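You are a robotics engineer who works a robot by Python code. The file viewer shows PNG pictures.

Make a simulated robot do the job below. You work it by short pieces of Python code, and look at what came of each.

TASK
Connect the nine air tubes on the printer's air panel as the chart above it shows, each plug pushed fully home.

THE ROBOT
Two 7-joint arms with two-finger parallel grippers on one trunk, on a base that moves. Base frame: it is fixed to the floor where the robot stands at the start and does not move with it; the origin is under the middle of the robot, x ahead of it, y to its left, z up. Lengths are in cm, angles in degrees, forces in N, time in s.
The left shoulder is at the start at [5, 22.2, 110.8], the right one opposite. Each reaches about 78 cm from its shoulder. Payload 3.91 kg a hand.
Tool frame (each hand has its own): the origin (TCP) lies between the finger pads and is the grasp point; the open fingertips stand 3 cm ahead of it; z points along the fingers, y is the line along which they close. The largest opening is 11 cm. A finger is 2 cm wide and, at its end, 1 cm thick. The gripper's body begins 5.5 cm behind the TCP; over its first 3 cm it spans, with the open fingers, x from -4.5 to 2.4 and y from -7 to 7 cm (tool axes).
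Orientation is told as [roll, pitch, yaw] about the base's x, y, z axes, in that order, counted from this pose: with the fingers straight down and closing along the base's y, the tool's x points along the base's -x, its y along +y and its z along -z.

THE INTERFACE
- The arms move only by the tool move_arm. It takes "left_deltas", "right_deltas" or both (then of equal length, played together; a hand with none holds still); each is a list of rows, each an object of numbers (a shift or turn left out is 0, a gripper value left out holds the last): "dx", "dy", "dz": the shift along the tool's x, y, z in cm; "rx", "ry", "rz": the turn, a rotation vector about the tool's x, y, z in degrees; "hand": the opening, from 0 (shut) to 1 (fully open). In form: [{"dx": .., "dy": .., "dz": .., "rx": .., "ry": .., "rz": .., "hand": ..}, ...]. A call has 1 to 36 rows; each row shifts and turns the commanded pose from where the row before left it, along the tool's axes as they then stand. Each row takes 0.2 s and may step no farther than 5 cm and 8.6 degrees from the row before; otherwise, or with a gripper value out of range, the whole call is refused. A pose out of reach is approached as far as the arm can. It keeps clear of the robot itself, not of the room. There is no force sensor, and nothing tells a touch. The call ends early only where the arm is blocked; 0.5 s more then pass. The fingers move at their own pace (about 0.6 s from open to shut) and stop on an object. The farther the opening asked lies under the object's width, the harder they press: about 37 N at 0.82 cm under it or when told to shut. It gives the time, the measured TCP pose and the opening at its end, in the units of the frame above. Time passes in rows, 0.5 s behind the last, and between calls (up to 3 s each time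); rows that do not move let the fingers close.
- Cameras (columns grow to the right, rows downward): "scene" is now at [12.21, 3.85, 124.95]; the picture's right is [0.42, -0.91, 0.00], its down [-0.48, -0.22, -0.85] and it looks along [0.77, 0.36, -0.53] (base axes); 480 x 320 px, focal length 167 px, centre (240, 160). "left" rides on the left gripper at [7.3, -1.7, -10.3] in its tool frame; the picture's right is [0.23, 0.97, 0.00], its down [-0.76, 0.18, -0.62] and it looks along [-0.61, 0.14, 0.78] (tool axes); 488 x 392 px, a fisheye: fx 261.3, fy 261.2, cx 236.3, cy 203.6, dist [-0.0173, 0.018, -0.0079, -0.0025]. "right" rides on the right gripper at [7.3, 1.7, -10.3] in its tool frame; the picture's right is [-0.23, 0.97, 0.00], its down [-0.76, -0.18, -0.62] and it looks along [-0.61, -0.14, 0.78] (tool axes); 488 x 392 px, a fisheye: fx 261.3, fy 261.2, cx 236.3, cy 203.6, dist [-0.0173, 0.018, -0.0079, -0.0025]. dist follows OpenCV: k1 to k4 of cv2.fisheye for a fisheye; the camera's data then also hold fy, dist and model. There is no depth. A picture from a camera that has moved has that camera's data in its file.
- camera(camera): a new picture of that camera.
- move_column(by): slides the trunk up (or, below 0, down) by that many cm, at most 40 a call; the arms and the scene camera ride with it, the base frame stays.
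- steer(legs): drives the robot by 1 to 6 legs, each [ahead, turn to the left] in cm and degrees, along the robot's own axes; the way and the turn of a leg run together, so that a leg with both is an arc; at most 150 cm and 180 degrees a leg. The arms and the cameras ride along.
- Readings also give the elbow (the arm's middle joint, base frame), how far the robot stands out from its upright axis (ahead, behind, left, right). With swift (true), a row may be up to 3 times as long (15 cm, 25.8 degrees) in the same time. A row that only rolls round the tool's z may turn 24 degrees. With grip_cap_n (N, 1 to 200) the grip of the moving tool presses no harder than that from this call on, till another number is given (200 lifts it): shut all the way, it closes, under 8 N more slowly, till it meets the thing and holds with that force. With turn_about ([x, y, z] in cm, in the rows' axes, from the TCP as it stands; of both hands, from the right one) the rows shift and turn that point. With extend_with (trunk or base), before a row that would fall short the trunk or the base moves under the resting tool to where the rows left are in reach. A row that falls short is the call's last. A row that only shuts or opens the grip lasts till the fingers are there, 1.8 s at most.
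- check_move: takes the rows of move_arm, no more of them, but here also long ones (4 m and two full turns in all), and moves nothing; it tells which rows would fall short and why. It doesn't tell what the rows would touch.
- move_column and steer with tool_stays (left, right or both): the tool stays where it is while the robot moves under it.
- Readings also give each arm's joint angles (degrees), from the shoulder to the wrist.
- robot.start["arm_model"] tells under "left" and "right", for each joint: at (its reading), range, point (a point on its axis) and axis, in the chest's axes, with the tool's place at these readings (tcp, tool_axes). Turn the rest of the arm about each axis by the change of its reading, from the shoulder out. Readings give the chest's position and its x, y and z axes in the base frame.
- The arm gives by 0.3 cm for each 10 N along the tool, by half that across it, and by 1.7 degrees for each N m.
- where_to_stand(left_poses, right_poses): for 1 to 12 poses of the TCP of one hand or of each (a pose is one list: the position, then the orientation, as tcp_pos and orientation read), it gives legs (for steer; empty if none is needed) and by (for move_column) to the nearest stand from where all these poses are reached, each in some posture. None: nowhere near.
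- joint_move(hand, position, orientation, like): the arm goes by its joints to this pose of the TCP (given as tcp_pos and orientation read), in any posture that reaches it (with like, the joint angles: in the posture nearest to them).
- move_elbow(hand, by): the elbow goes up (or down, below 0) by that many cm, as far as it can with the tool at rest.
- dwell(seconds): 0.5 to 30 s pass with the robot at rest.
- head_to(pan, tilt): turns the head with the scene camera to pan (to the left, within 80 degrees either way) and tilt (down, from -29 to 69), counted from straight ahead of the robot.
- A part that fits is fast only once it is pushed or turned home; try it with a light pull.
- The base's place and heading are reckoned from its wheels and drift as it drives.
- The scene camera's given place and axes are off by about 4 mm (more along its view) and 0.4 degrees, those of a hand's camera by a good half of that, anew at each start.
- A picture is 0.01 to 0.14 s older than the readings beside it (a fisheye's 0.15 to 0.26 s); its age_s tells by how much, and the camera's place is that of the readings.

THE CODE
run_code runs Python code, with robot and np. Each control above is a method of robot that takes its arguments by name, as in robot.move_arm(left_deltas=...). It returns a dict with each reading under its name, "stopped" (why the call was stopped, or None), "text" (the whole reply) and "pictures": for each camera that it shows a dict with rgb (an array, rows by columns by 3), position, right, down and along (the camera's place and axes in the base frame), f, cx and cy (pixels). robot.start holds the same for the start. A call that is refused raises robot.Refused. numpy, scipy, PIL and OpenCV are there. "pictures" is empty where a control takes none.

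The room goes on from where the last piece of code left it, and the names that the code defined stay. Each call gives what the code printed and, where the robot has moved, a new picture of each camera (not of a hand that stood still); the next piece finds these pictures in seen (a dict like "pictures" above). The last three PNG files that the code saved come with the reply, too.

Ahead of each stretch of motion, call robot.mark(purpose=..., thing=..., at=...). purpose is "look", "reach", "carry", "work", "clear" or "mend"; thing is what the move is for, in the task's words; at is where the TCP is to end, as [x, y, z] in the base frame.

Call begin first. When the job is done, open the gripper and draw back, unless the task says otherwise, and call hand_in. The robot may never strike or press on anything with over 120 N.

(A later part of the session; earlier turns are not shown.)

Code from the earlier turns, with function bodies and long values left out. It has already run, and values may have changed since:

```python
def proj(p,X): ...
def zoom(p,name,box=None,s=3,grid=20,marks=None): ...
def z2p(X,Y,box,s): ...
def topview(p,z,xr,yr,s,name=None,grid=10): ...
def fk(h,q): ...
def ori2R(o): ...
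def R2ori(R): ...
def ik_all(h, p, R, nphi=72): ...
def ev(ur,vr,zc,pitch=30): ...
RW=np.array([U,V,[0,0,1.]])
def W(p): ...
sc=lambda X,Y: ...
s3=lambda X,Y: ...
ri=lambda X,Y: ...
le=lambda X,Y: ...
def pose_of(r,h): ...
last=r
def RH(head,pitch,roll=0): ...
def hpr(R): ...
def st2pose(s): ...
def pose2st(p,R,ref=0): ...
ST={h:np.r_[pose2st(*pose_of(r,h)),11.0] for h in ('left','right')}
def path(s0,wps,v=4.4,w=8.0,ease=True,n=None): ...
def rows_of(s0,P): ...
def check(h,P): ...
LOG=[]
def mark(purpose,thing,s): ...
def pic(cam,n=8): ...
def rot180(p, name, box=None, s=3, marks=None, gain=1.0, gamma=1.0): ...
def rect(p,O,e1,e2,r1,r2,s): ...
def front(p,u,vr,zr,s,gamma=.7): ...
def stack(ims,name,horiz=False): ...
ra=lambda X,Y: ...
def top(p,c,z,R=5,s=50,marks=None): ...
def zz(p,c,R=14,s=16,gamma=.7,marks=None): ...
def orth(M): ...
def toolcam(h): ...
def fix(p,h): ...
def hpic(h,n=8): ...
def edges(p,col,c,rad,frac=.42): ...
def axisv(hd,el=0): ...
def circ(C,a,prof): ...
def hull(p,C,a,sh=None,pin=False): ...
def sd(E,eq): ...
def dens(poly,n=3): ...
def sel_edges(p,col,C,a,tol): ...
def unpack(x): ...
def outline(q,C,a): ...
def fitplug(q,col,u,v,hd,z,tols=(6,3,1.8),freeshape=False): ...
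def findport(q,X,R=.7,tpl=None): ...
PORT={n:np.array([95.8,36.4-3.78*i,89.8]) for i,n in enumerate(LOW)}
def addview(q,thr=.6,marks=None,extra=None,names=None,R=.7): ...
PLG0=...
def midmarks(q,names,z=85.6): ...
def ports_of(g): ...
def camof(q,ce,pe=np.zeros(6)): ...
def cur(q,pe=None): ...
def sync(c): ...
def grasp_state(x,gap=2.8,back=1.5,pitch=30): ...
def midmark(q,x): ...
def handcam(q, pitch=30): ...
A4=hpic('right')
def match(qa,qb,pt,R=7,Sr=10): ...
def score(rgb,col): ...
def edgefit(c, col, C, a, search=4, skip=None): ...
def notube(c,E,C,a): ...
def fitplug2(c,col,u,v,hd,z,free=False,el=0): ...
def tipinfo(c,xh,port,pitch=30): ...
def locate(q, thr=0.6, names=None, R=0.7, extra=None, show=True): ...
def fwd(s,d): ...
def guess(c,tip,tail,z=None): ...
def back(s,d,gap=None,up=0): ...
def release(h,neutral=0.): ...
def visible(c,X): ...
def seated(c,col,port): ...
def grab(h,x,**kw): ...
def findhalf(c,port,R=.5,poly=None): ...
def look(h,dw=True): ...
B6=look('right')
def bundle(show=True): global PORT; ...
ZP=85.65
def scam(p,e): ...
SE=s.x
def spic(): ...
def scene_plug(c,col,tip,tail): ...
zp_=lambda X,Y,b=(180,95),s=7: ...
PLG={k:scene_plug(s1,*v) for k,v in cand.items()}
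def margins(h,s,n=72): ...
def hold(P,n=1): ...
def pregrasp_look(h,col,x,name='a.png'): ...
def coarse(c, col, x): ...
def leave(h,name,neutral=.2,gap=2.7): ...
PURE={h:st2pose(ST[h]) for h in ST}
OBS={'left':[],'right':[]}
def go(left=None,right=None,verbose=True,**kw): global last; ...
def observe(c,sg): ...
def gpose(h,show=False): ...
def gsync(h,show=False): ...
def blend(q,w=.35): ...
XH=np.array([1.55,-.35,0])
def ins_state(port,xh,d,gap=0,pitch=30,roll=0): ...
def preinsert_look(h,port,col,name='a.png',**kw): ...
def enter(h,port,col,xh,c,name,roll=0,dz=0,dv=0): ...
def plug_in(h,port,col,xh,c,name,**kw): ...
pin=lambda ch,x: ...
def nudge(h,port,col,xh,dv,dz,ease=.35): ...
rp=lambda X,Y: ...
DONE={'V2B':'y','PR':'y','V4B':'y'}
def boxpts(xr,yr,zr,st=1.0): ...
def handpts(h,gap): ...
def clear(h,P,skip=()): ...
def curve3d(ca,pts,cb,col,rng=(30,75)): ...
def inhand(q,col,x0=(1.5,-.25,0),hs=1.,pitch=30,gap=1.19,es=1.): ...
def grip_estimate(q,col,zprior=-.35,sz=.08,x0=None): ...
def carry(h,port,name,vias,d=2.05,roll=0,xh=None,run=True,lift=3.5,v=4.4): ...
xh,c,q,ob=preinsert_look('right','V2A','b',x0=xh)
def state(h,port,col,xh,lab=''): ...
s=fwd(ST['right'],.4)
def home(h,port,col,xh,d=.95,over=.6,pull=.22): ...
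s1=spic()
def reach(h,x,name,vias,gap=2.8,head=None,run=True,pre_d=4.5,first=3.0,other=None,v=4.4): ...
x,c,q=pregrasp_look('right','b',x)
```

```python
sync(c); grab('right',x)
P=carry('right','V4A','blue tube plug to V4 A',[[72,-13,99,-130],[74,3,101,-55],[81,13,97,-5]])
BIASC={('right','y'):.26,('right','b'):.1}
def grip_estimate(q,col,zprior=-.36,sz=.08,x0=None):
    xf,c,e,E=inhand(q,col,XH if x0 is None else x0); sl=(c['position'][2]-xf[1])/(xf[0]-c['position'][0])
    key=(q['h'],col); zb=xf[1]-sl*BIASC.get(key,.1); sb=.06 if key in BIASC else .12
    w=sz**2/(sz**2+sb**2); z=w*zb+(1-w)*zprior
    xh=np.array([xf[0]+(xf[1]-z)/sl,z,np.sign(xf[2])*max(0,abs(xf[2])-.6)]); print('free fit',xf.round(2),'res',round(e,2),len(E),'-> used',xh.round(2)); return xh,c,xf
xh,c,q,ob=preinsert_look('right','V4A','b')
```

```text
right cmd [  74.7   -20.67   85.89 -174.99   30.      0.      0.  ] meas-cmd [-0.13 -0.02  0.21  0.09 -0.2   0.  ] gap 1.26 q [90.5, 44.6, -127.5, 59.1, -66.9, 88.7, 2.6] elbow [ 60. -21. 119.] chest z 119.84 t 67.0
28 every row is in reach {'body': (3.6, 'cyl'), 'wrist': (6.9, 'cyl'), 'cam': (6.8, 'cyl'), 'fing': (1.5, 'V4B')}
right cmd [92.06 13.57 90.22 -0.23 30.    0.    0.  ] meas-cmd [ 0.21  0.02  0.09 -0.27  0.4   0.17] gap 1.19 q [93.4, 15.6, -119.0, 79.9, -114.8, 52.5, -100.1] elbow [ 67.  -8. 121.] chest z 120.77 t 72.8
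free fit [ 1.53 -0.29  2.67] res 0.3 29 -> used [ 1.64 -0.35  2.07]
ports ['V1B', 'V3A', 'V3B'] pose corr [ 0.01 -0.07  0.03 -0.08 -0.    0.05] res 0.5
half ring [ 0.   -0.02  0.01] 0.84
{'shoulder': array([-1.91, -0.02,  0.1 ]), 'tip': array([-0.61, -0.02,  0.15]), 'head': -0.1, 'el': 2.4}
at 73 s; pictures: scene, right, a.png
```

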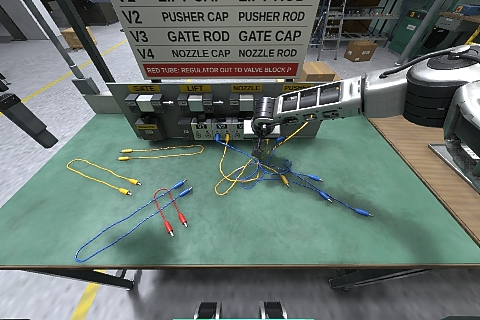

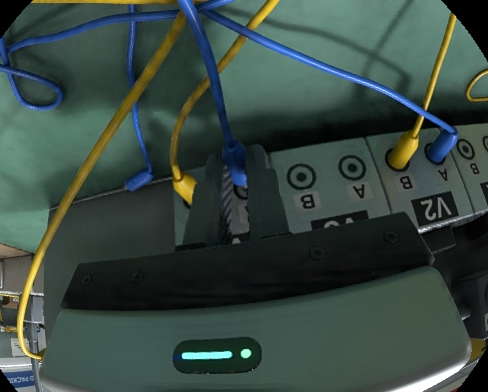

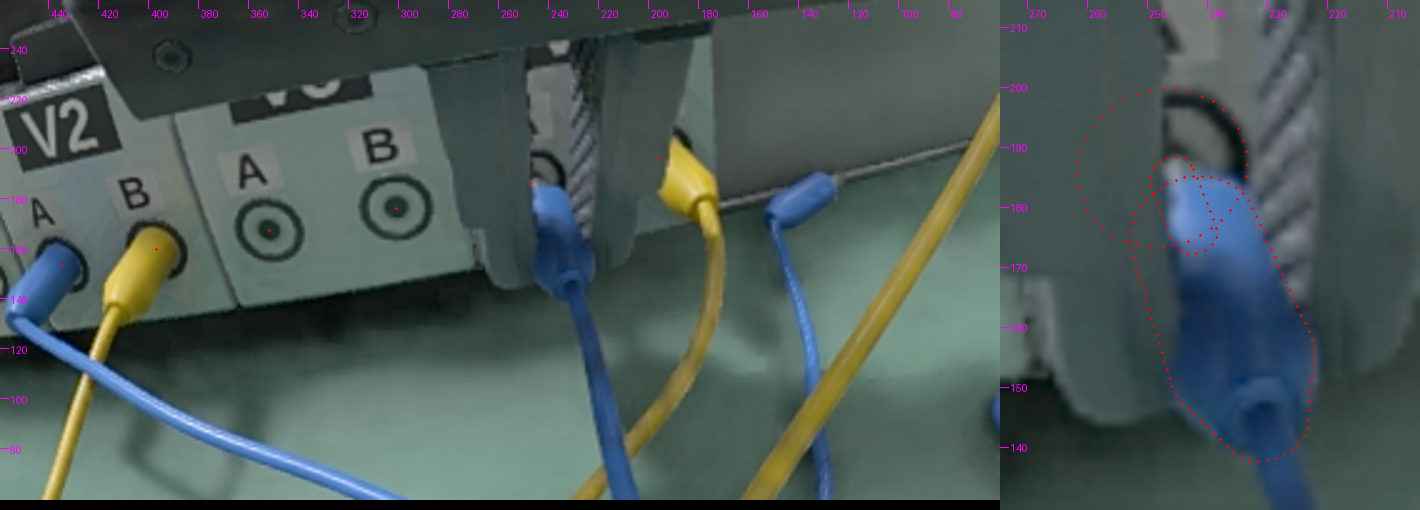

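```python
stack([rot180(q_,None,(195,135,285,250),5,gamma=.55) for q_ in (A4,B6,q)],'a.png',True)
def prof(q,row,a,b): return q['rgb'][row-2:row+3,a:b].astype(float).mean((0,2))
import itertools
for q_ in (A4,B6,q):
    out=[]
    for row,a,b in ((215,244,256),(200,242,255),(190,272,288),(155,260,272)):
        p_=prof(q_,row,a,b); g=np.abs(np.diff(p_)); i=g.argmax(); w=g[max(0,i-1):i+2]; out.append(round(a+.5+(w*np.arange(max(0,i-1),max(0,i-1)+len(w))).sum()/w.sum(),1))
    print(out)
for pt in ('V2A','V2B','V4B'): print(pt,seated(c,DONE[pt],pt))
```

```text
[np.float64(249.6), np.float64(246.6), np.float64(280.8), np.float64(267.7)]
[np.float64(246.3), np.float64(250.2), np.float64(280.9), np.float64(267.4)]
[np.float64(247.3), np.float64(248.6), np.float64(278.4), np.float64(270.0)]
V2A (0.05, 0.82, 40)
V2B (0.02, 0.48, 61)
V4B (0.07, 0.4, 36)
at 73 s; pictures: a.png
```

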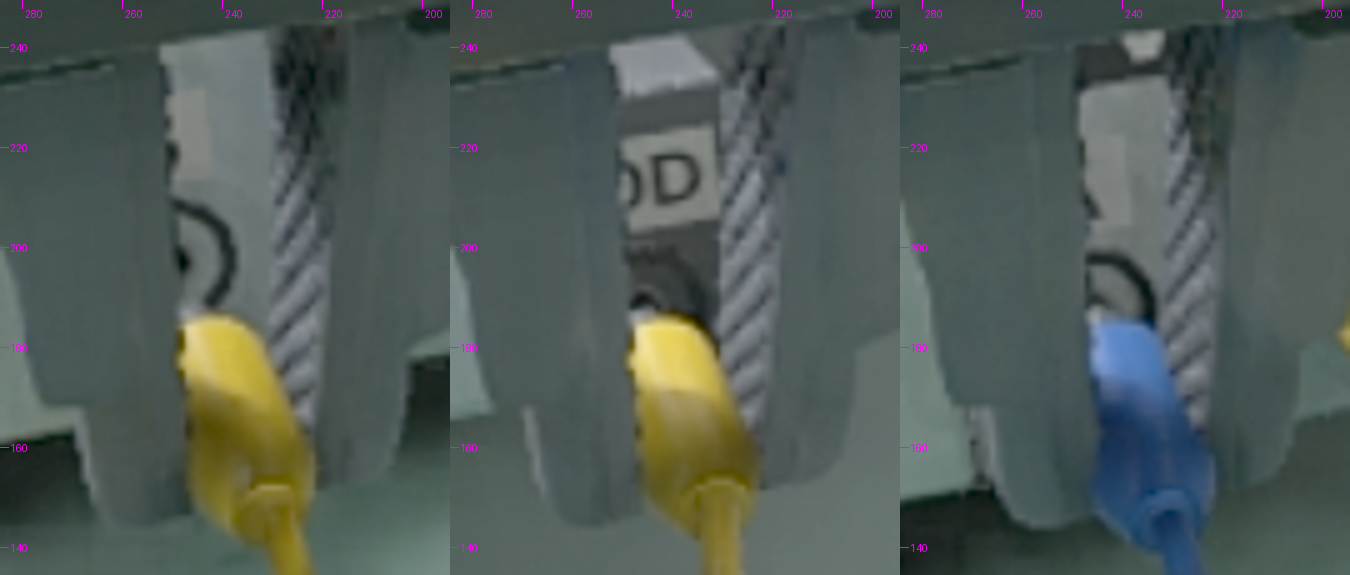

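```python
def plug_in(h,port,col,xh,c,name,roll=0,dv=.02,dz=.05):
    sync(c); mark('work',name,ins_state(port,xh,0,roll=roll))
    d0=-tipinfo(c,xh,port)['shoulder'][0]; off=np.array([0,dv,dz,0,0,0,0]); D=.7
    ds=[d for d in (2.3,) if d<d0-.15]+[min(1.7,d0),1.35,1.0,D,D]
    go(**{h:[ins_state(port,xh,d,roll=roll)+off for d in ds]},verbose=False)
    q,c,t=state(h,port,col,xh,'entered'); x2=inhand(q,col,xh,hs=.001)[0]
    ok=t['shoulder'][0]>-1.08 and abs(x2[0]-xh[0])<.25 and abs(x2[2]-xh[2])<3
    if ok:
        q,c,t=home(h,port,col,xh,d=D); ok=abs(t['shoulder'][0])<.17
        if ok: DONE[port]=col
    print('OK' if ok else 'NOT DONE')
    stack([rot180(q,None,(40,40,480,260),2.3,gamma=.65),rot180(q,None,(205,130,275,215),6,gamma=.6,marks=proj(c,circ(PORT[port],axisv(0),[(0,.67),(0,1)])))],'a.png',True); return ok,q,c
xh=np.array([1.6,-.35,.4])
ok,q,c=plug_in('right','V4A','b',xh,c,'blue tube plug into V4 A')
s1=spic(); topview(s1,85.3,(55,104),(-30,70),15,'b.png',5)
```

```text
entered {'shoulder': array([-1.07,  0.07,  0.03]), 'tip': array([0.23, 0.07, 0.02]), 'head': 0.3, 'el': -0.4} in hand [ 1.58 -0.35  1.32] ports ['V1B', 'V3A', 'V3B'] meas-cmd [-0.26  0.06 -0.05  0.33 -0.2   0.17]
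after pull {'shoulder': array([-0.03,  0.05,  0.05]), 'tip': array([1.27, 0.06, 0.05]), 'head': 0.2, 'el': 0.1} in hand [ 1.56 -0.35  0.83] ports ['V1B', 'V3A', 'V3B'] meas-cmd [0.29 0.09 0.02 0.18 0.2  0.26]
OK
at 76 s; pictures: scene, right, a.png, b.png
```

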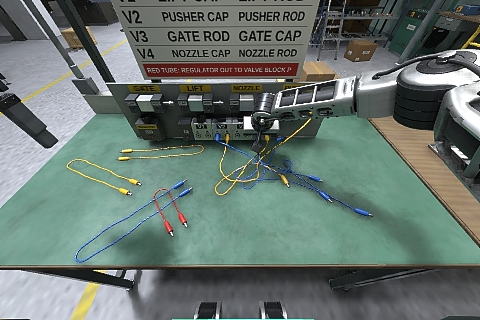

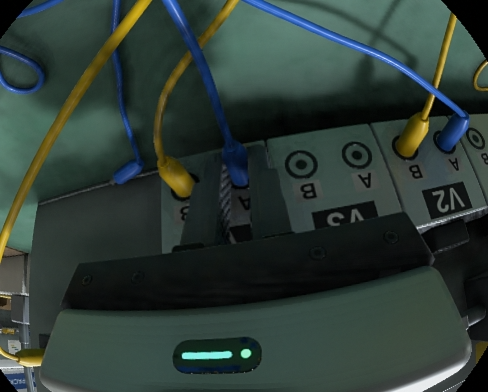

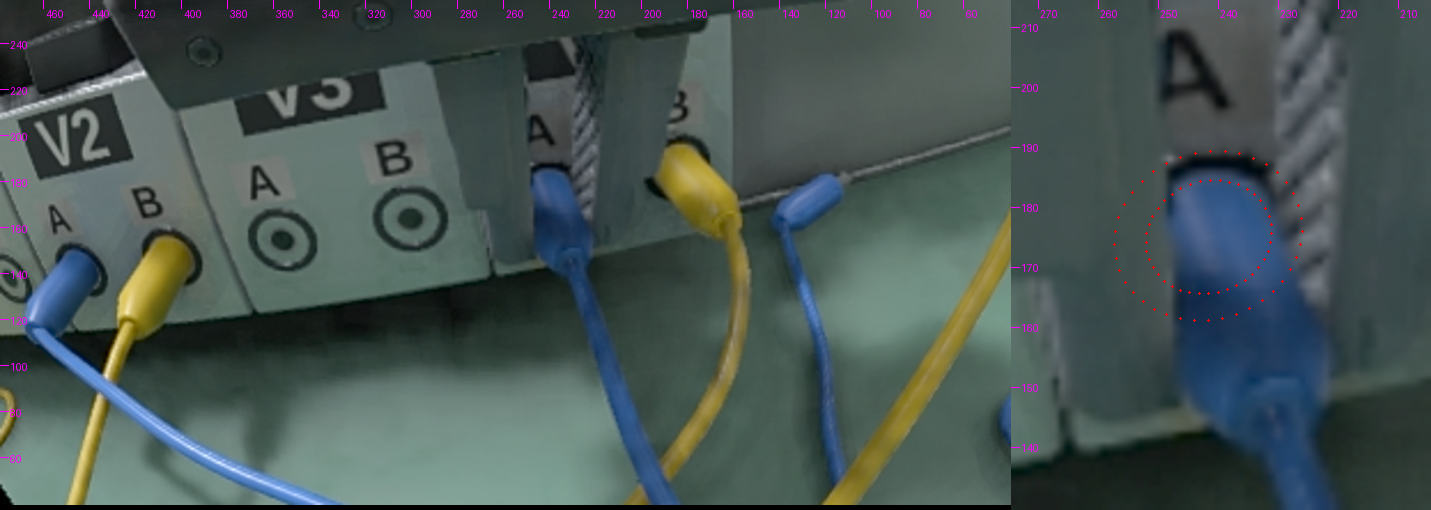

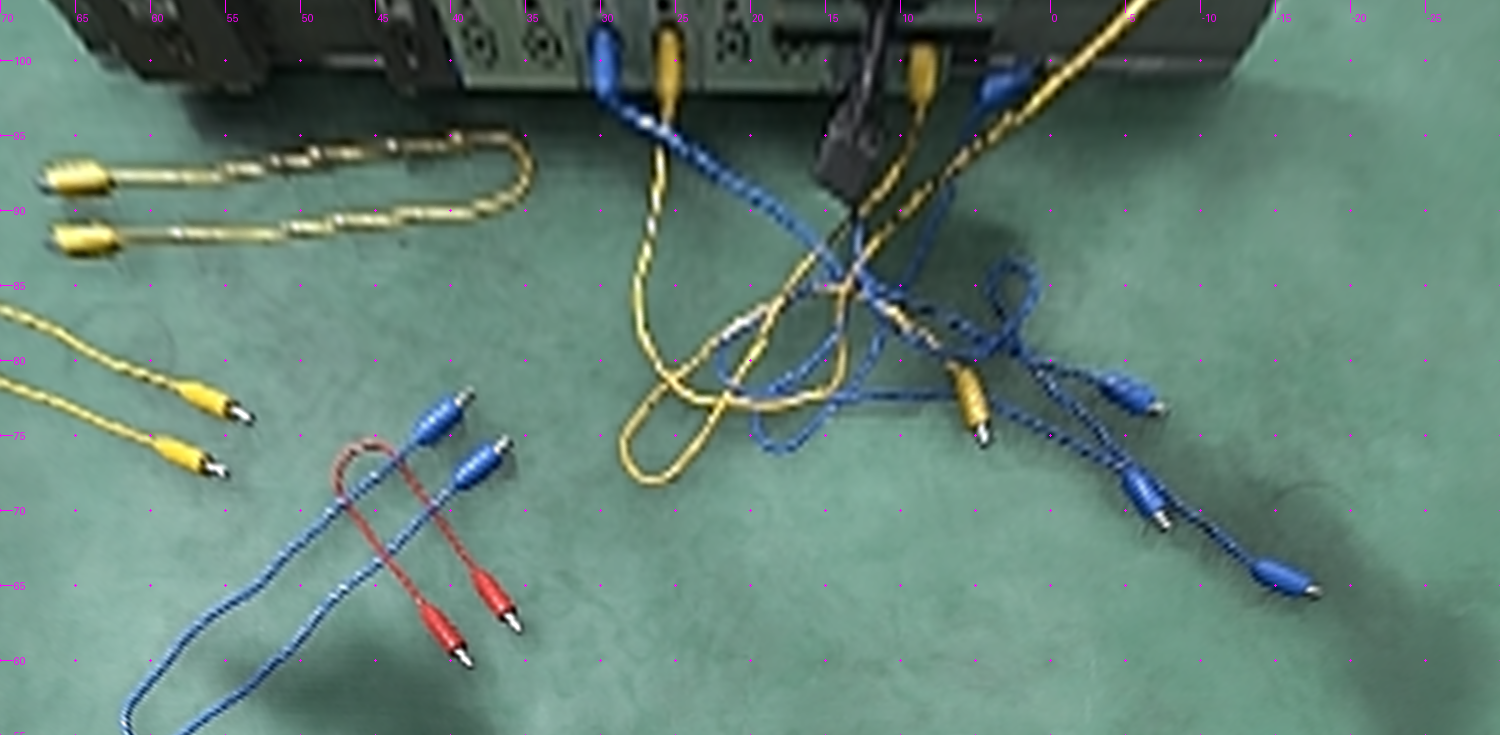

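```python
s1=scam(pic('scene',16),SE); zoom(s1,'a.png',(240,145,385,225),10,10)
```

```text
at 76 s; pictures: a.png
```

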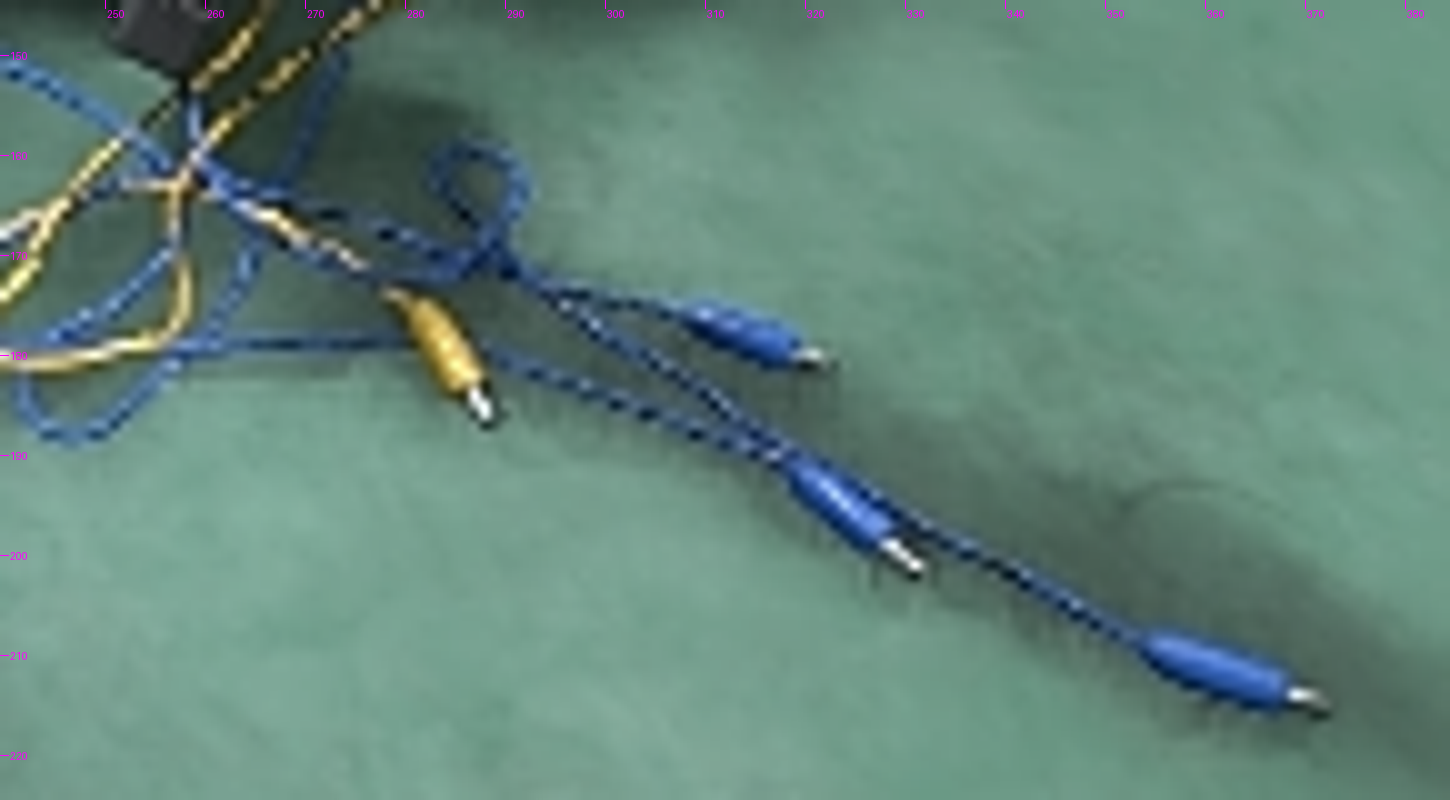

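```python
D0=dict(DONE); DONE.update(NC='b',V1B='y')
for roll in (15,20,25,30):
    s=ins_state('V1A',XH,0,roll=roll); print(roll,clear('right',s),margins('right',s))
DONE.clear(); DONE.update(D0)
for pt in ('V3A','V3B','V1B','LR'):
  for roll in (0,-12):
    s=ins_state(pt,XH,0,roll=roll); print(pt,roll,clear('left',s),margins('left',s))
zoom(s1,'a.png',(55,135,210,270),8,10)
Lq=hpic('left'); cl=cur(Lq); print(pose2st(cl['p_t'],cl['R_t']).round(2),ST['left'].round(2),last['left_joint angles'])
for n in ('L1','L2','Z1','Z2','Y1','Y2'):
    col,u,v,hd=PLG0[n]; x,e,k=fitplug2(cl,col,*coarse(cl,col,(u,v,hd)) if n[0]!='Y' and False else (u,v,hd),ZP); PLG[n]=x[:3]; print(n,x[:3].round(2),round(e,2),k,margins('left',grasp_state(x)))
```

```text
15 {'body': (1.4, 'cyl'), 'wrist': (4.8, 'cyl'), 'cam': (10.0, 'table'), 'fing': (0.3, 'valves')} (3, array([ 74., -20., -90.,  30.,  58., -52.,  64.]))
20 {'body': (1.4, 'cyl'), 'wrist': (4.8, 'cyl'), 'cam': (9.8, 'table'), 'fing': (0.3, 'valves')} (7, array([ 74., -16., -92.,  37.,  61., -48.,  68.]))
25 {'body': (1.4, 'cyl'), 'wrist': (4.8, 'cyl'), 'cam': (9.6, 'table'), 'fing': (0.3, 'valves')} (11, array([ 73., -12., -89.,  42.,  59., -45.,  70.]))
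30 {'body': (1.5, 'cyl'), 'wrist': (4.3, 'NC'), 'cam': (9.4, 'table'), 'fing': (0.3, 'valves')} (14, array([ 72.,  -9., -90.,  46.,  61., -40.,  72.]))
V3A 0 {'body': (1.5, 'cyl'), 'wrist': (4.8, 'cyl'), 'cam': (10.3, 'table'), 'fing': (0.3, 'valves')} (30, array([ 75.,   7., -90.,  65.,  50., -68.,  66.]))
V3A -12 {'body': (1.5, 'cyl'), 'wrist': (4.8, 'cyl'), 'cam': (10.1, 'table'), 'fing': (0.3, 'valves')} (37, array([ 76.,  14., -92.,  70.,  56., -56.,  70.]))
V3B 0 {'body': (1.5, 'cyl'), 'wrist': (4.9, 'cyl'), 'cam': (10.3, 'table'), 'fing': (0.4, 'valves')} (23, array([ 76.,  -0., -92.,  58.,  52., -67.,  67.]))
V3B -12 {'body': (1.5, 'cyl'), 'wrist': (4.8, 'cyl'), 'cam': (10.1, 'table'), 'fing': (0.3, 'valves')} (30, array([ 75.,   7., -90.,  65.,  54., -58.,  70.]))
V1B 0 {'body': (1.5, 'cyl'), 'wrist': (4.8, 'cyl'), 'cam': (10.3, 'table'), 'fing': (0.3, 'valves')} (49, array([ 76.,  26., -91.,  78.,  52., -64.,  62.]))
V1B -12 {'body': (1.5, 'cyl'), 'wrist': (4.8, 'cyl'), 'cam': (10.1, 'table'), 'fing': (0.3, 'valves')} (55, array([ 73.,  32., -87.,  80.,  58., -54.,  60.]))
LR 0 {'body': (5.3, 'cyl'), 'wrist': (9.4, 'plate'), 'cam': (12.9, 'cyl'), 'fing': (0.3, 'cyl')} (46, array([ 95.,  25., -99.,  82.,  69., -69.,  63.]))
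LR -12 {'body': (3.9, 'cyl'), 'wrist': (9.4, 'plate'), 'cam': (12.8, 'cyl'), 'fing': (0.3, 'cyl')} (52, array([ 90.,  31., -91.,  85.,  70., -63.,  61.]))
[ 65.96  58.19 113.67  -0.26  -0.03   0.04] [ 65.86  58.11 113.6   -0.1    0.     0.1   11.  ] [0.7, 110.3, 15.4, 115.4, 115.3, -95.0, 29.2]
L1 [ 76.77  39.54 -48.82] 0.06 28 (30, array([  6.,  31.,  -9., 114.,  47., -85., -25.]))
L2 [ 73.77  36.99 -48.56] 0.05 29 (23, array([ -0.,  20.,  -5., 121.,  38., -91., -28.]))
Z1 [  76.54   54.46 -112.21] 0.14 31 (40, array([  78.,   58., -105.,   66.,  -55.,   75.,   65.]))
Z2 [  72.83   56.02 -112.63] 0.1 31 (40, array([  72.,   66.,  -97.,   75.,  119.,  -75., -114.]))
Y1 [91.37 66.03 97.72] 0.13 26 (21, array([ 62.,  12.,  -4.,  23., -20., -85.,  91.]))
Y2 [87.39 65.57 98.17] 0.14 27 (35, array([  80.,   36., -108.,   52.,   71.,  -80.,  122.]))
at 76 s; pictures: a.png
```

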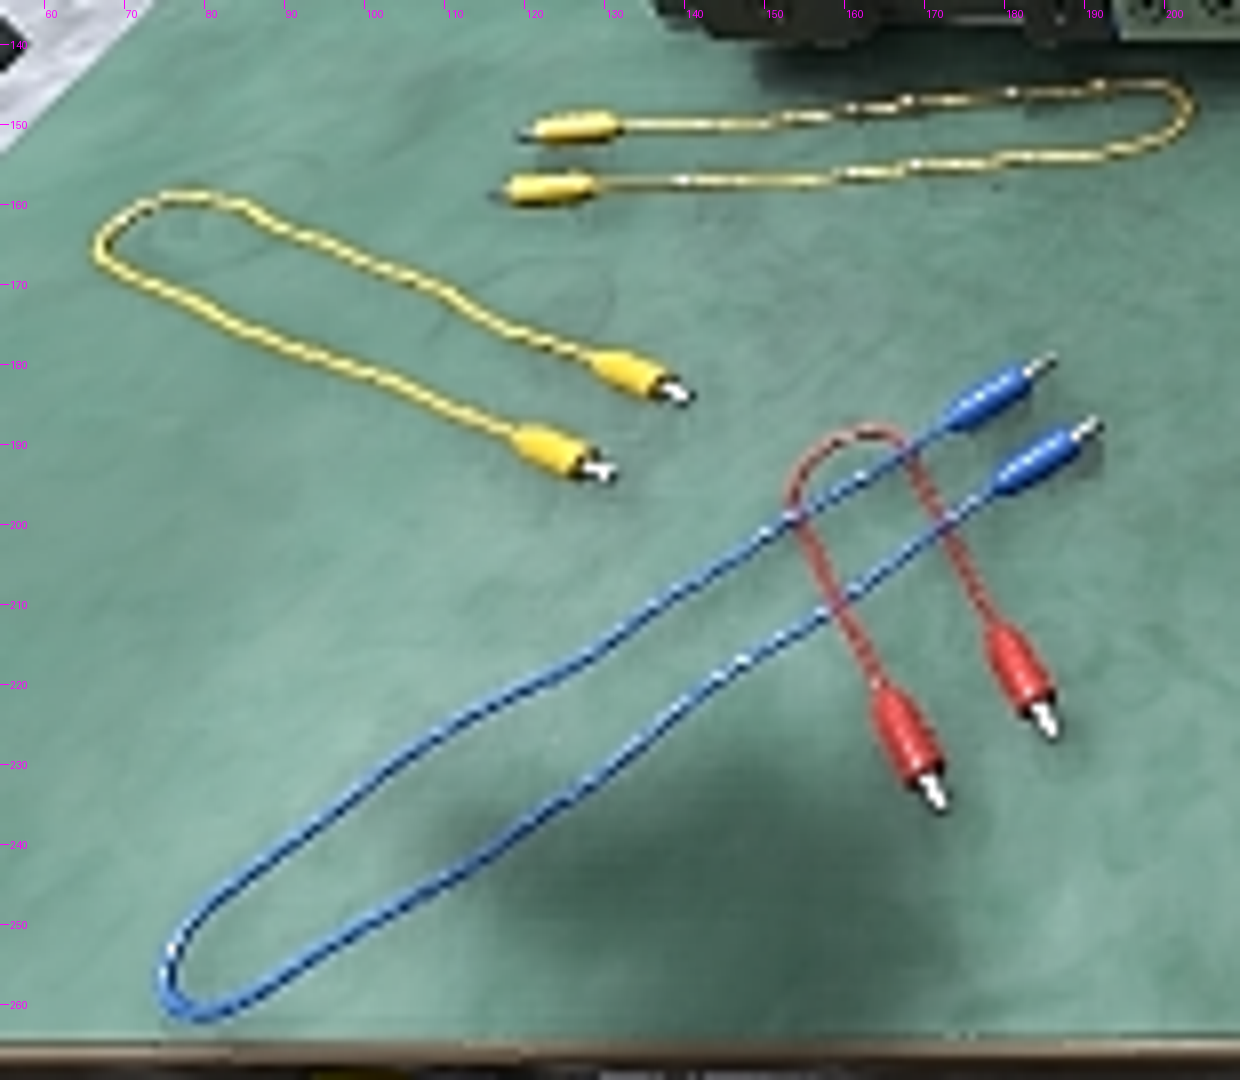

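```python
zq=lambda X,Y:z2p(X,Y,(240,145),10)
PLG['R2']=scene_plug(s1,'b',zq(1330,703),zq(1148,652)); print(PLG['R2'])
leave('right','blue tube plug in V4 A',neutral=.2,gap=2.5)
observe(cl,.14)
PR_=reach('right',PLG['R2'],'',[[86,12,98,-10],[74,-3,100,-65]],run=False)
x=PLG['L1']
P=reach('left',x,'blue tube plug for V3 A',[],first=0,other=dict(right=PR_))
x,c,q=pregrasp_look('left','b',x)
```

```text
[  64.82114015  -16.46070022 -114.68051053]
19 every row is in reach {'body': (5.2, 'cyl'), 'wrist': (9.9, 'cyl'), 'cam': (9.8, 'table'), 'fing': (4.2, 'valves')}
NOT RUN
10 every row is in reach {'body': (10.4, 'table'), 'wrist': (15.3, 'table'), 'cam': (9.8, 'table'), 'fing': (18.8, 'valves')}
left cmd [ 74.3   42.36  89.79 -48.82  30.     0.     2.8 ] meas-cmd [-0.11  0.13 -0.08  0.17  0.2   0.09] gap 2.81 q [-60.7, 124.8, 23.4, 120.4, 66.2, -16.9, 24.8] elbow [ 54.  67. 128.] chest z 121.4 t 80.7
right cmd [  66.39  -13.05   89.79 -114.68   30.      0.      2.8 ] meas-cmd [-0.03  0.02 -0.39 -0.02 -0.1  -0.17] gap 2.74 q [96.3, 52.8, -125.1, 113.4, -100.8, 90.8, -3.4] elbow [ 57. -24. 122.] chest z 121.4 t 80.7
chain-reading [0.05 0.02 0.08] [ 0.09  0.17 -0.06]
plug [ 76.95  39.32 -48.73] moved [ 0.17 -0.22  0.09] res 0.15 57
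at 81 s; pictures: scene, right, left, a.png
```

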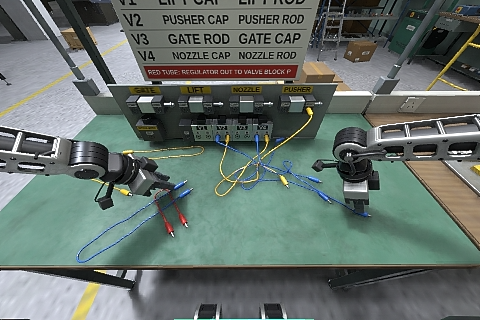

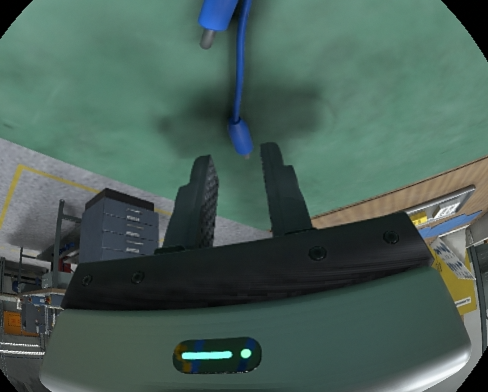

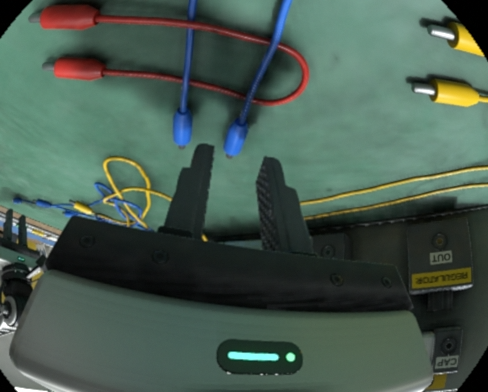

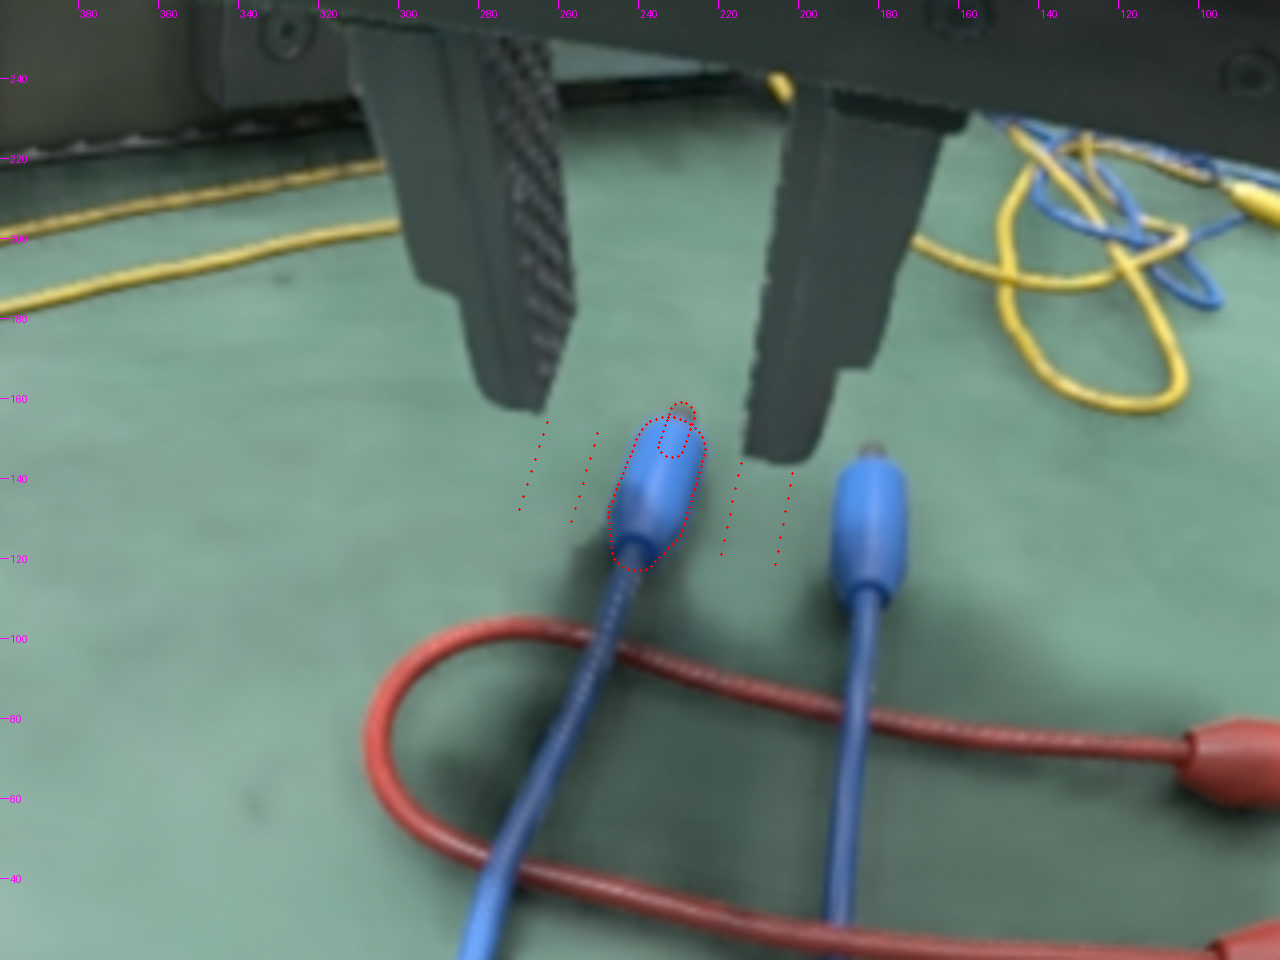

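```python
sync(c); g=grasp_state(x); s=ins_state('V3A',XH,0,roll=-6); w0=g.copy(); w0[2]+=3.5; w9=fwd(s,-5); w9[2]+=1.5
P=np.vstack([path(ST['left'],[g],v=2.5),path(g,[w0,[83,27,94,-20,30,-3,0],w9,s])])
print(check('left',P))
r=robot.dwell(seconds=.5); print(r['text'])
```

```text
left hand would fall short: row 8, 9, 10, 11, 12, 13, 14 (row 8: joint 1, 2 at its end (1 is at the shoulder); short by 0.5 cm and 1.0 degrees; another posture of the arm reaches the last pose; with extend_with the robot looks for a place from which the rows are in reach)
time: 81.2
left_tcp_pos: [62.57, 57.94, 91.79]
left_orientation: [0.1, -30.2, -36.5]
left_finger_gap: 2.81
left_joint angles: [-60.7, 124.7, 23.3, 120.4, 66.2, -16.9, 24.8]
left_elbow: [38.95, 77.05, 128.3]
right_tcp_pos: [67.88, 2.45, 91.47]
right_orientation: [-0.2, -29.9, -102.4]
right_finger_gap: 2.74
right_joint angles: [96.3, 52.8, -125.1, 113.5, -100.9, 90.8, -3.4]
right_elbow: [61.12, -11.73, 122.28]
trunk travel left (down, up): [-45.5, 2.7]
robot x, y, heading: [28.24, 27.02, 11.8]
stands out: [43.9, 29.3, 53.7, 52.1]
chest position: [27.92, 27.22, 121.4]
chest axes: [[0.9784, 0.2068, 0.0], [-0.2068, 0.9784, 0.0], [0.0, 0.0, 1.0]]
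head pan, tilt: [0.1, 48.1]
at 81 s; pictures: scene
```

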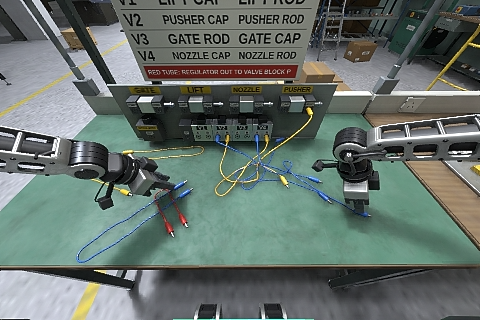

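```python
def selfmotion(h,s,n=72):
    p,R=st2pose(s); ch=RW@np.array(last['chest position']); Rc=RW@np.array(last['chest axes']).T
    r=[(m,q_,ch+Rc@e) for m,q_,e in ik_all(h,Rc.T@(p-ch),Rc.T@R,n) if m>0 and q_[5]<0]
    for m,q_,e in sorted(r,key=lambda t:-t[2][2]): print(round(m),q_.round(0),e.round(0))
selfmotion('left',ST['left'],48); print(); selfmotion('left',s,36)
```

```text
5 [-54. 142.   8. 120. -18.  -6. 120.] [ 59.  61. 134.]
10 [-56. 136.  13. 120.  40.  -7.  58.] [ 57.  63. 132.]
8 [-58. 129.  18. 120.  61. -12.  33.] [ 56.  65. 130.]
4 [-62. 124.  25. 120.  68. -18.  22.] [ 54.  67. 128.]
2 [ 112.   62. -145.  120.   70.  -24.   16.] [ 53.  69. 125.]
15 [ 102.   67. -132.  120.   71.  -31.   11.] [ 51.  70. 123.]
24 [  87.   70. -115.  120.   71.  -37.    7.] [ 50.  70. 120.]
24 [ 68.  72. -93. 120.  70. -43.   4.] [ 49.  71. 117.]
24 [ 48.  71. -70. 120.  68. -49.   0.] [ 47.  70. 114.]
24 [ 32.  68. -51. 120.  67. -55.  -3.] [ 46.  70. 111.]
24 [ 21.  63. -37. 120.  65. -61.  -6.] [ 45.  69. 108.]
24 [ 14.  58. -27. 120.  63. -67.  -9.] [ 44.  68. 106.]
24 [ 10.  52. -20. 120.  60. -73. -13.] [ 43.  66. 103.]
24 [  7.  46. -14. 120.  58. -79. -16.] [ 43.  64. 101.]
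24 [  5.  39.  -9. 120.  54. -84. -20.] [42. 62. 99.]
24 [  5.  33.  -4. 120.  51. -89. -24.] [42. 59. 97.]
21 [  4.  27.  -0. 120.  47. -94. -28.] [42. 56. 95.]
16 [  4.  20.   4. 120.  43. -99. -33.] [42. 53. 94.]
12 [   5.   14.    7.  120.   39. -103.  -38.] [43. 50. 93.]
1 [   9.   -5.   19.  120.   22. -114.  -56.] [45. 41. 92.]
8 [   6.    8.   11.  120.   34. -107.  -43.] [43. 47. 92.]
4 [   8.    1.   15.  120.   28. -111.  -49.] [44. 44. 92.]

3 [ 103.   -5. -144.   67.   94.  -30.   81.] [ 67.  39. 126.]
11 [  99.   -0. -136.   67.   86.  -36.   81.] [ 68.  41. 125.]
19 [  95.    3. -128.   67.   79.  -41.   80.] [ 68.  43. 123.]
28 [  91.    6. -119.   67.   72.  -47.   78.] [ 68.  44. 121.]
31 [  86.    8. -110.   67.   65.  -52.   75.] [ 68.  45. 119.]
33 [  81.   10. -101.   67.   59.  -57.   72.] [ 67.  46. 116.]
33 [ 75.  10. -91.  67.  53. -61.  68.] [ 67.  46. 114.]
33 [ 70.  10. -82.  67.  46. -66.  64.] [ 66.  46. 111.]
32 [ 64.   9. -73.  67.  40. -70.  59.] [ 65.  46. 109.]
30 [ 59.   7. -64.  67.  33. -73.  55.] [ 64.  45. 107.]
27 [ 54.   4. -55.  67.  26. -76.  50.] [ 63.  43. 105.]
24 [ 50.   1. -46.  67.  19. -78.  44.] [ 62.  42. 103.]
20 [ 47.  -3. -38.  67.  12. -79.  39.] [ 61.  40. 102.]
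15 [ 44.  -8. -30.  67.   4. -80.  33.] [ 60.  38. 101.]
10 [ 41. -13. -22.  67.  -3. -80.  27.] [ 59.  35. 101.]
5 [ 39. -18. -14.  67. -10. -80.  22.] [ 58.  33. 101.]
at 81 s; pictures: none, as the robot has not moved
```

```python
def sols(h,s,n=72):
    p,R=st2pose(s); ch=RW@np.array(last['chest position']); Rc=RW@np.array(last['chest axes']).T
    return [(m,q_,ch+Rc@e) for m,q_,e in ik_all(h,Rc.T@(p-ch),Rc.T@R,n) if m>0]
def fkst(h,q_,ref=0):
    ch=RW@np.array(last['chest position']); Rc=RW@np.array(last['chest axes']).T; p,R,pts,_=fk(h,q_); return pose2st(ch+Rc@p,Rc@R,ref),ch+Rc@pts[3]
q0=np.array(last['left_joint angles'])
for a in ([76,41,95,-48.8,30,0,0],[75,42,98,-48.8,30,0,0]):
    qa=min(sols('left',a,144),key=lambda t:np.abs(t[1]-q0).max())[1]; print('from',a,qa.round(0))
    for b in ([84,26,97,-15,30,0,0],[80,33,97,-30,30,0,0],[76,41,96,-48.8,30,0,0]):
        best=[]
        for m,qb,e in sols('left',b):
            if m<20 or qb[5]>0: continue
            T_=np.array([fkst('left',qa+(qb-qa)*t)[0] for t in np.linspace(0,1,11)]); dev=np.linalg.norm(T_[:,:3]-np.linspace(T_[0,:3],T_[-1,:3],11),axis=1).max()
            best.append((dev,qb,e,T_))
        dev,qb,e,T_=min(best,key=lambda t:t[0]); print(b,round(dev,1),qb.round(0),e.round(0),'minz',T_[:,2].min().round(1),'mid',T_[5].round(0))
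```

```text
from [76, 41, 95, -48.8, 30, 0, 0] [-62. 118.  40. 121.  83. -32.   9.]
[84, 26, 97, -15, 30, 0, 0] 19.9 [ 109.   22. -125.  105.   67.  -49.   80.] [ 65.  53. 130.] minz 90.7 mid [ 78.  45.  91.   5.  25. -34.]
[80, 33, 97, -30, 30, 0, 0] 16.9 [ 108.   44. -124.  118.   65.  -45.   56.] [ 60.  62. 127.] minz 93.5 mid [ 76.  49.  94. -10.  34. -20.]
[76, 41, 96, -48.8, 30, 0, 0] 14.7 [ 47.  67. -55. 121.  74. -63.   1.] [ 49.  70. 113.] minz 94.9 mid [ 74.  56.  96. -29.  28.   3.]
from [75, 42, 98, -48.8, 30, 0, 0] [-57. 113.  41. 124.  88. -39.   4.]
[84, 26, 97, -15, 30, 0, 0] 16.2 [ 109.   22. -125.  105.   67.  -49.   80.] [ 65.  53. 130.] minz 92.7 mid [ 78.  42.  93.   0.  26. -37.]
[80, 33, 97, -30, 30, 0, 0] 13.5 [ 108.   44. -124.  118.   65.  -45.   56.] [ 60.  62. 127.] minz 95.1 mid [ 76.  46.  95. -14.  35. -22.]
[76, 41, 96, -48.8, 30, 0, 0] 11.4 [ 105.   68. -122.  121.   82.  -42.    6.] [ 51.  70. 124.] minz 95.6 mid [ 74.  51.  96. -29.  36.  -7.]
at 81 s; pictures: none, as the robot has not moved
```

```python
a=np.array([74,42.8,97,-48.8,30,0,2.8]); b=np.array([73.6,43.2,95.5,-48.8,30,0,2.8])
qa=min(sols('left',a,144),key=lambda t:np.abs(t[1]-q0).max())[1]; cands=[]
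for m,qb,e in sols('left',b):
    if m<19 or qb[5]>0: continue
    TT=np.array([np.r_[fkst('left',qa+(qb-qa)*t)[0],2.8] for t in np.linspace(0,1,11)]); dev=np.linalg.norm(TT[:,:3]-np.linspace(TT[0,:3],TT[-1,:3],11),axis=1).max()
    cands.append((dev,qb,TT)); print(round(dev,1),qb.round(0),e.round(0),TT[:,2].min().round(1))
```

```text
at 81 s; pictures: none, as the robot has not moved
```

```python
for b in (np.array([73.6,43.2,95.5,-48.8,30,0,2.8]),np.array([75,41.6,95.5,-48.8,30,0,2.8])):
  for m,qb,e in sorted(sols('left',b,48),key=lambda t:-t[2][2]):
    if m<12 or qb[5]>0 or e[2]<106: continue
    TT=np.array([np.r_[fkst('left',qa+(qb-qa)*t)[0],2.8] for t in np.linspace(0,1,11)]); dev=np.linalg.norm(TT[:,:3]-np.linspace(TT[0,:3],TT[-1,:3],11),axis=1).max()
    print(round(m),round(dev,1),qb.round(0),e.round(0),TT[:,2].min().round(1))
  print()
print(qa)
```

```text
18 1.3 [-41. 129.  11. 125.  92. -15.   6.] [ 52.  66. 134.] 95.5
19 0.6 [-44. 122.  17. 125.  88. -22.   6.] [ 51.  68. 132.] 95.5
17 0.2 [-49. 116.  24. 125.  86. -28.   5.] [ 50.  69. 129.] 95.5
19 9.6 [ 108.   74. -126.  125.   81.  -42.    3.] [ 48.  71. 123.] 95.2
19 9.9 [ 83.  77. -99. 125.  79. -49.   1.] [ 47.  71. 120.] 95.4
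19 9.5 [ 55.  76. -68. 125.  77. -55.  -1.] [ 46.  71. 117.] 95.4
19 9.3 [ 35.  72. -45. 125.  75. -62.  -3.] [ 45.  71. 114.] 95.3
19 9.4 [ 24.  67. -30. 125.  73. -68.  -5.] [ 45.  70. 111.] 95.2
19 9.8 [ 17.  61. -21. 125.  70. -75.  -7.] [ 44.  69. 108.] 95.1

17 0.9 [-46. 130.  17. 123.  90. -17.  10.] [ 54.  65. 134.] 95.5
16 0.4 [-50. 124.  24. 123.  87. -23.  10.] [ 53.  67. 131.] 95.5
21 10.0 [ 101.   71. -118.  123.   80.  -43.    6.] [ 50.  70. 123.] 95.1
21 10.5 [ 81.  73. -96. 123.  78. -50.   4.] [ 49.  71. 120.] 95.2
21 10.5 [ 60.  72. -72. 123.  76. -56.   2.] [ 48.  71. 116.] 95.1
21 10.4 [ 43.  69. -52. 123.  73. -63.   0.] [ 48.  70. 113.] 95.1
21 10.7 [ 32.  64. -38. 123.  71. -69.  -2.] [ 47.  69. 110.] 94.9
21 11.1 [ 24.  59. -28. 123.  68. -75.  -5.] [ 47.  68. 107.] 94.7

[-54.79856884 111.02464334  36.61858443 125.35526506  86.39098569 -36.91539392   3.77001022]
at 81 s; pictures: none, as the robot has not moved
```

```python
b=np.array([75,41.6,95.5,-48.8,30,0,2.8])
mark('mend','left arm posture for the blue tube plug for V3 A',b)
go(left=path(ST['left'],[a],ease=False),verbose=False)
p_,R_=st2pose(b)
r=robot.joint_move(hand='left',position=[float(v) for v in RW.T@p_],orientation=[float(v) for v in R2ori(RW.T@R_)],like=[70,73,-84,123,77,-53,3]); last=r
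print(r['stopped'],r['left_joint angles'],pose2st(*pose_of(r,'left')).round(2),r['chest position'],r['time'])
ST['left']=b.copy(); PURE['left']=st2pose(b); OBS['left']=[(PURE['left'],st2pose(b),.1)]
g=grasp_state(x); s=ins_state('V3A',XH,0,roll=-6); w0=g.copy(); w0[2]+=3.5; w9=fwd(s,-5); w9[2]+=1.5
print(check('left',np.vstack([path(ST['left'],[g],v=2.5),path(g,[w0,[83,27,94,-20,30,-3,0],w9,s])])))
P=reach('left',x,'blue tube plug for V3 A',[],first=0,pre_d=3.5)
x,c,q=pregrasp_look('left','b',x)
```

```text
None [67.5, 72.6, -80.1, 123.2, 76.8, -53.9, 2.4] [ 75.08  41.61  95.62 -49.    30.2    0.  ] [28.03, 27.2, 121.31] 86.0
every row is in reach
4 every row is in reach {'body': (9.6, 'table'), 'wrist': (14.5, 'table'), 'cam': (9.0, 'table'), 'fing': (18.2, 'valves')}
left cmd [ 74.8   41.76  88.92 -48.73  30.     0.     2.8 ] meas-cmd [-0.1  -0.09  0.04 -0.27  0.2   0.  ] gap 2.81 q [59.5, 69.9, -83.7, 118.6, 68.4, -45.4, 2.6] elbow [ 49.  70. 116.] chest z 121.31 t 87.2
chain-reading [ 0.03  0.06 -0.02] [0.02 0.06 0.22]
plug [ 76.81  39.41 -48.22] moved [-0.14  0.08  0.51] res 0.07 61
at 87 s; pictures: scene, left, a.png
```

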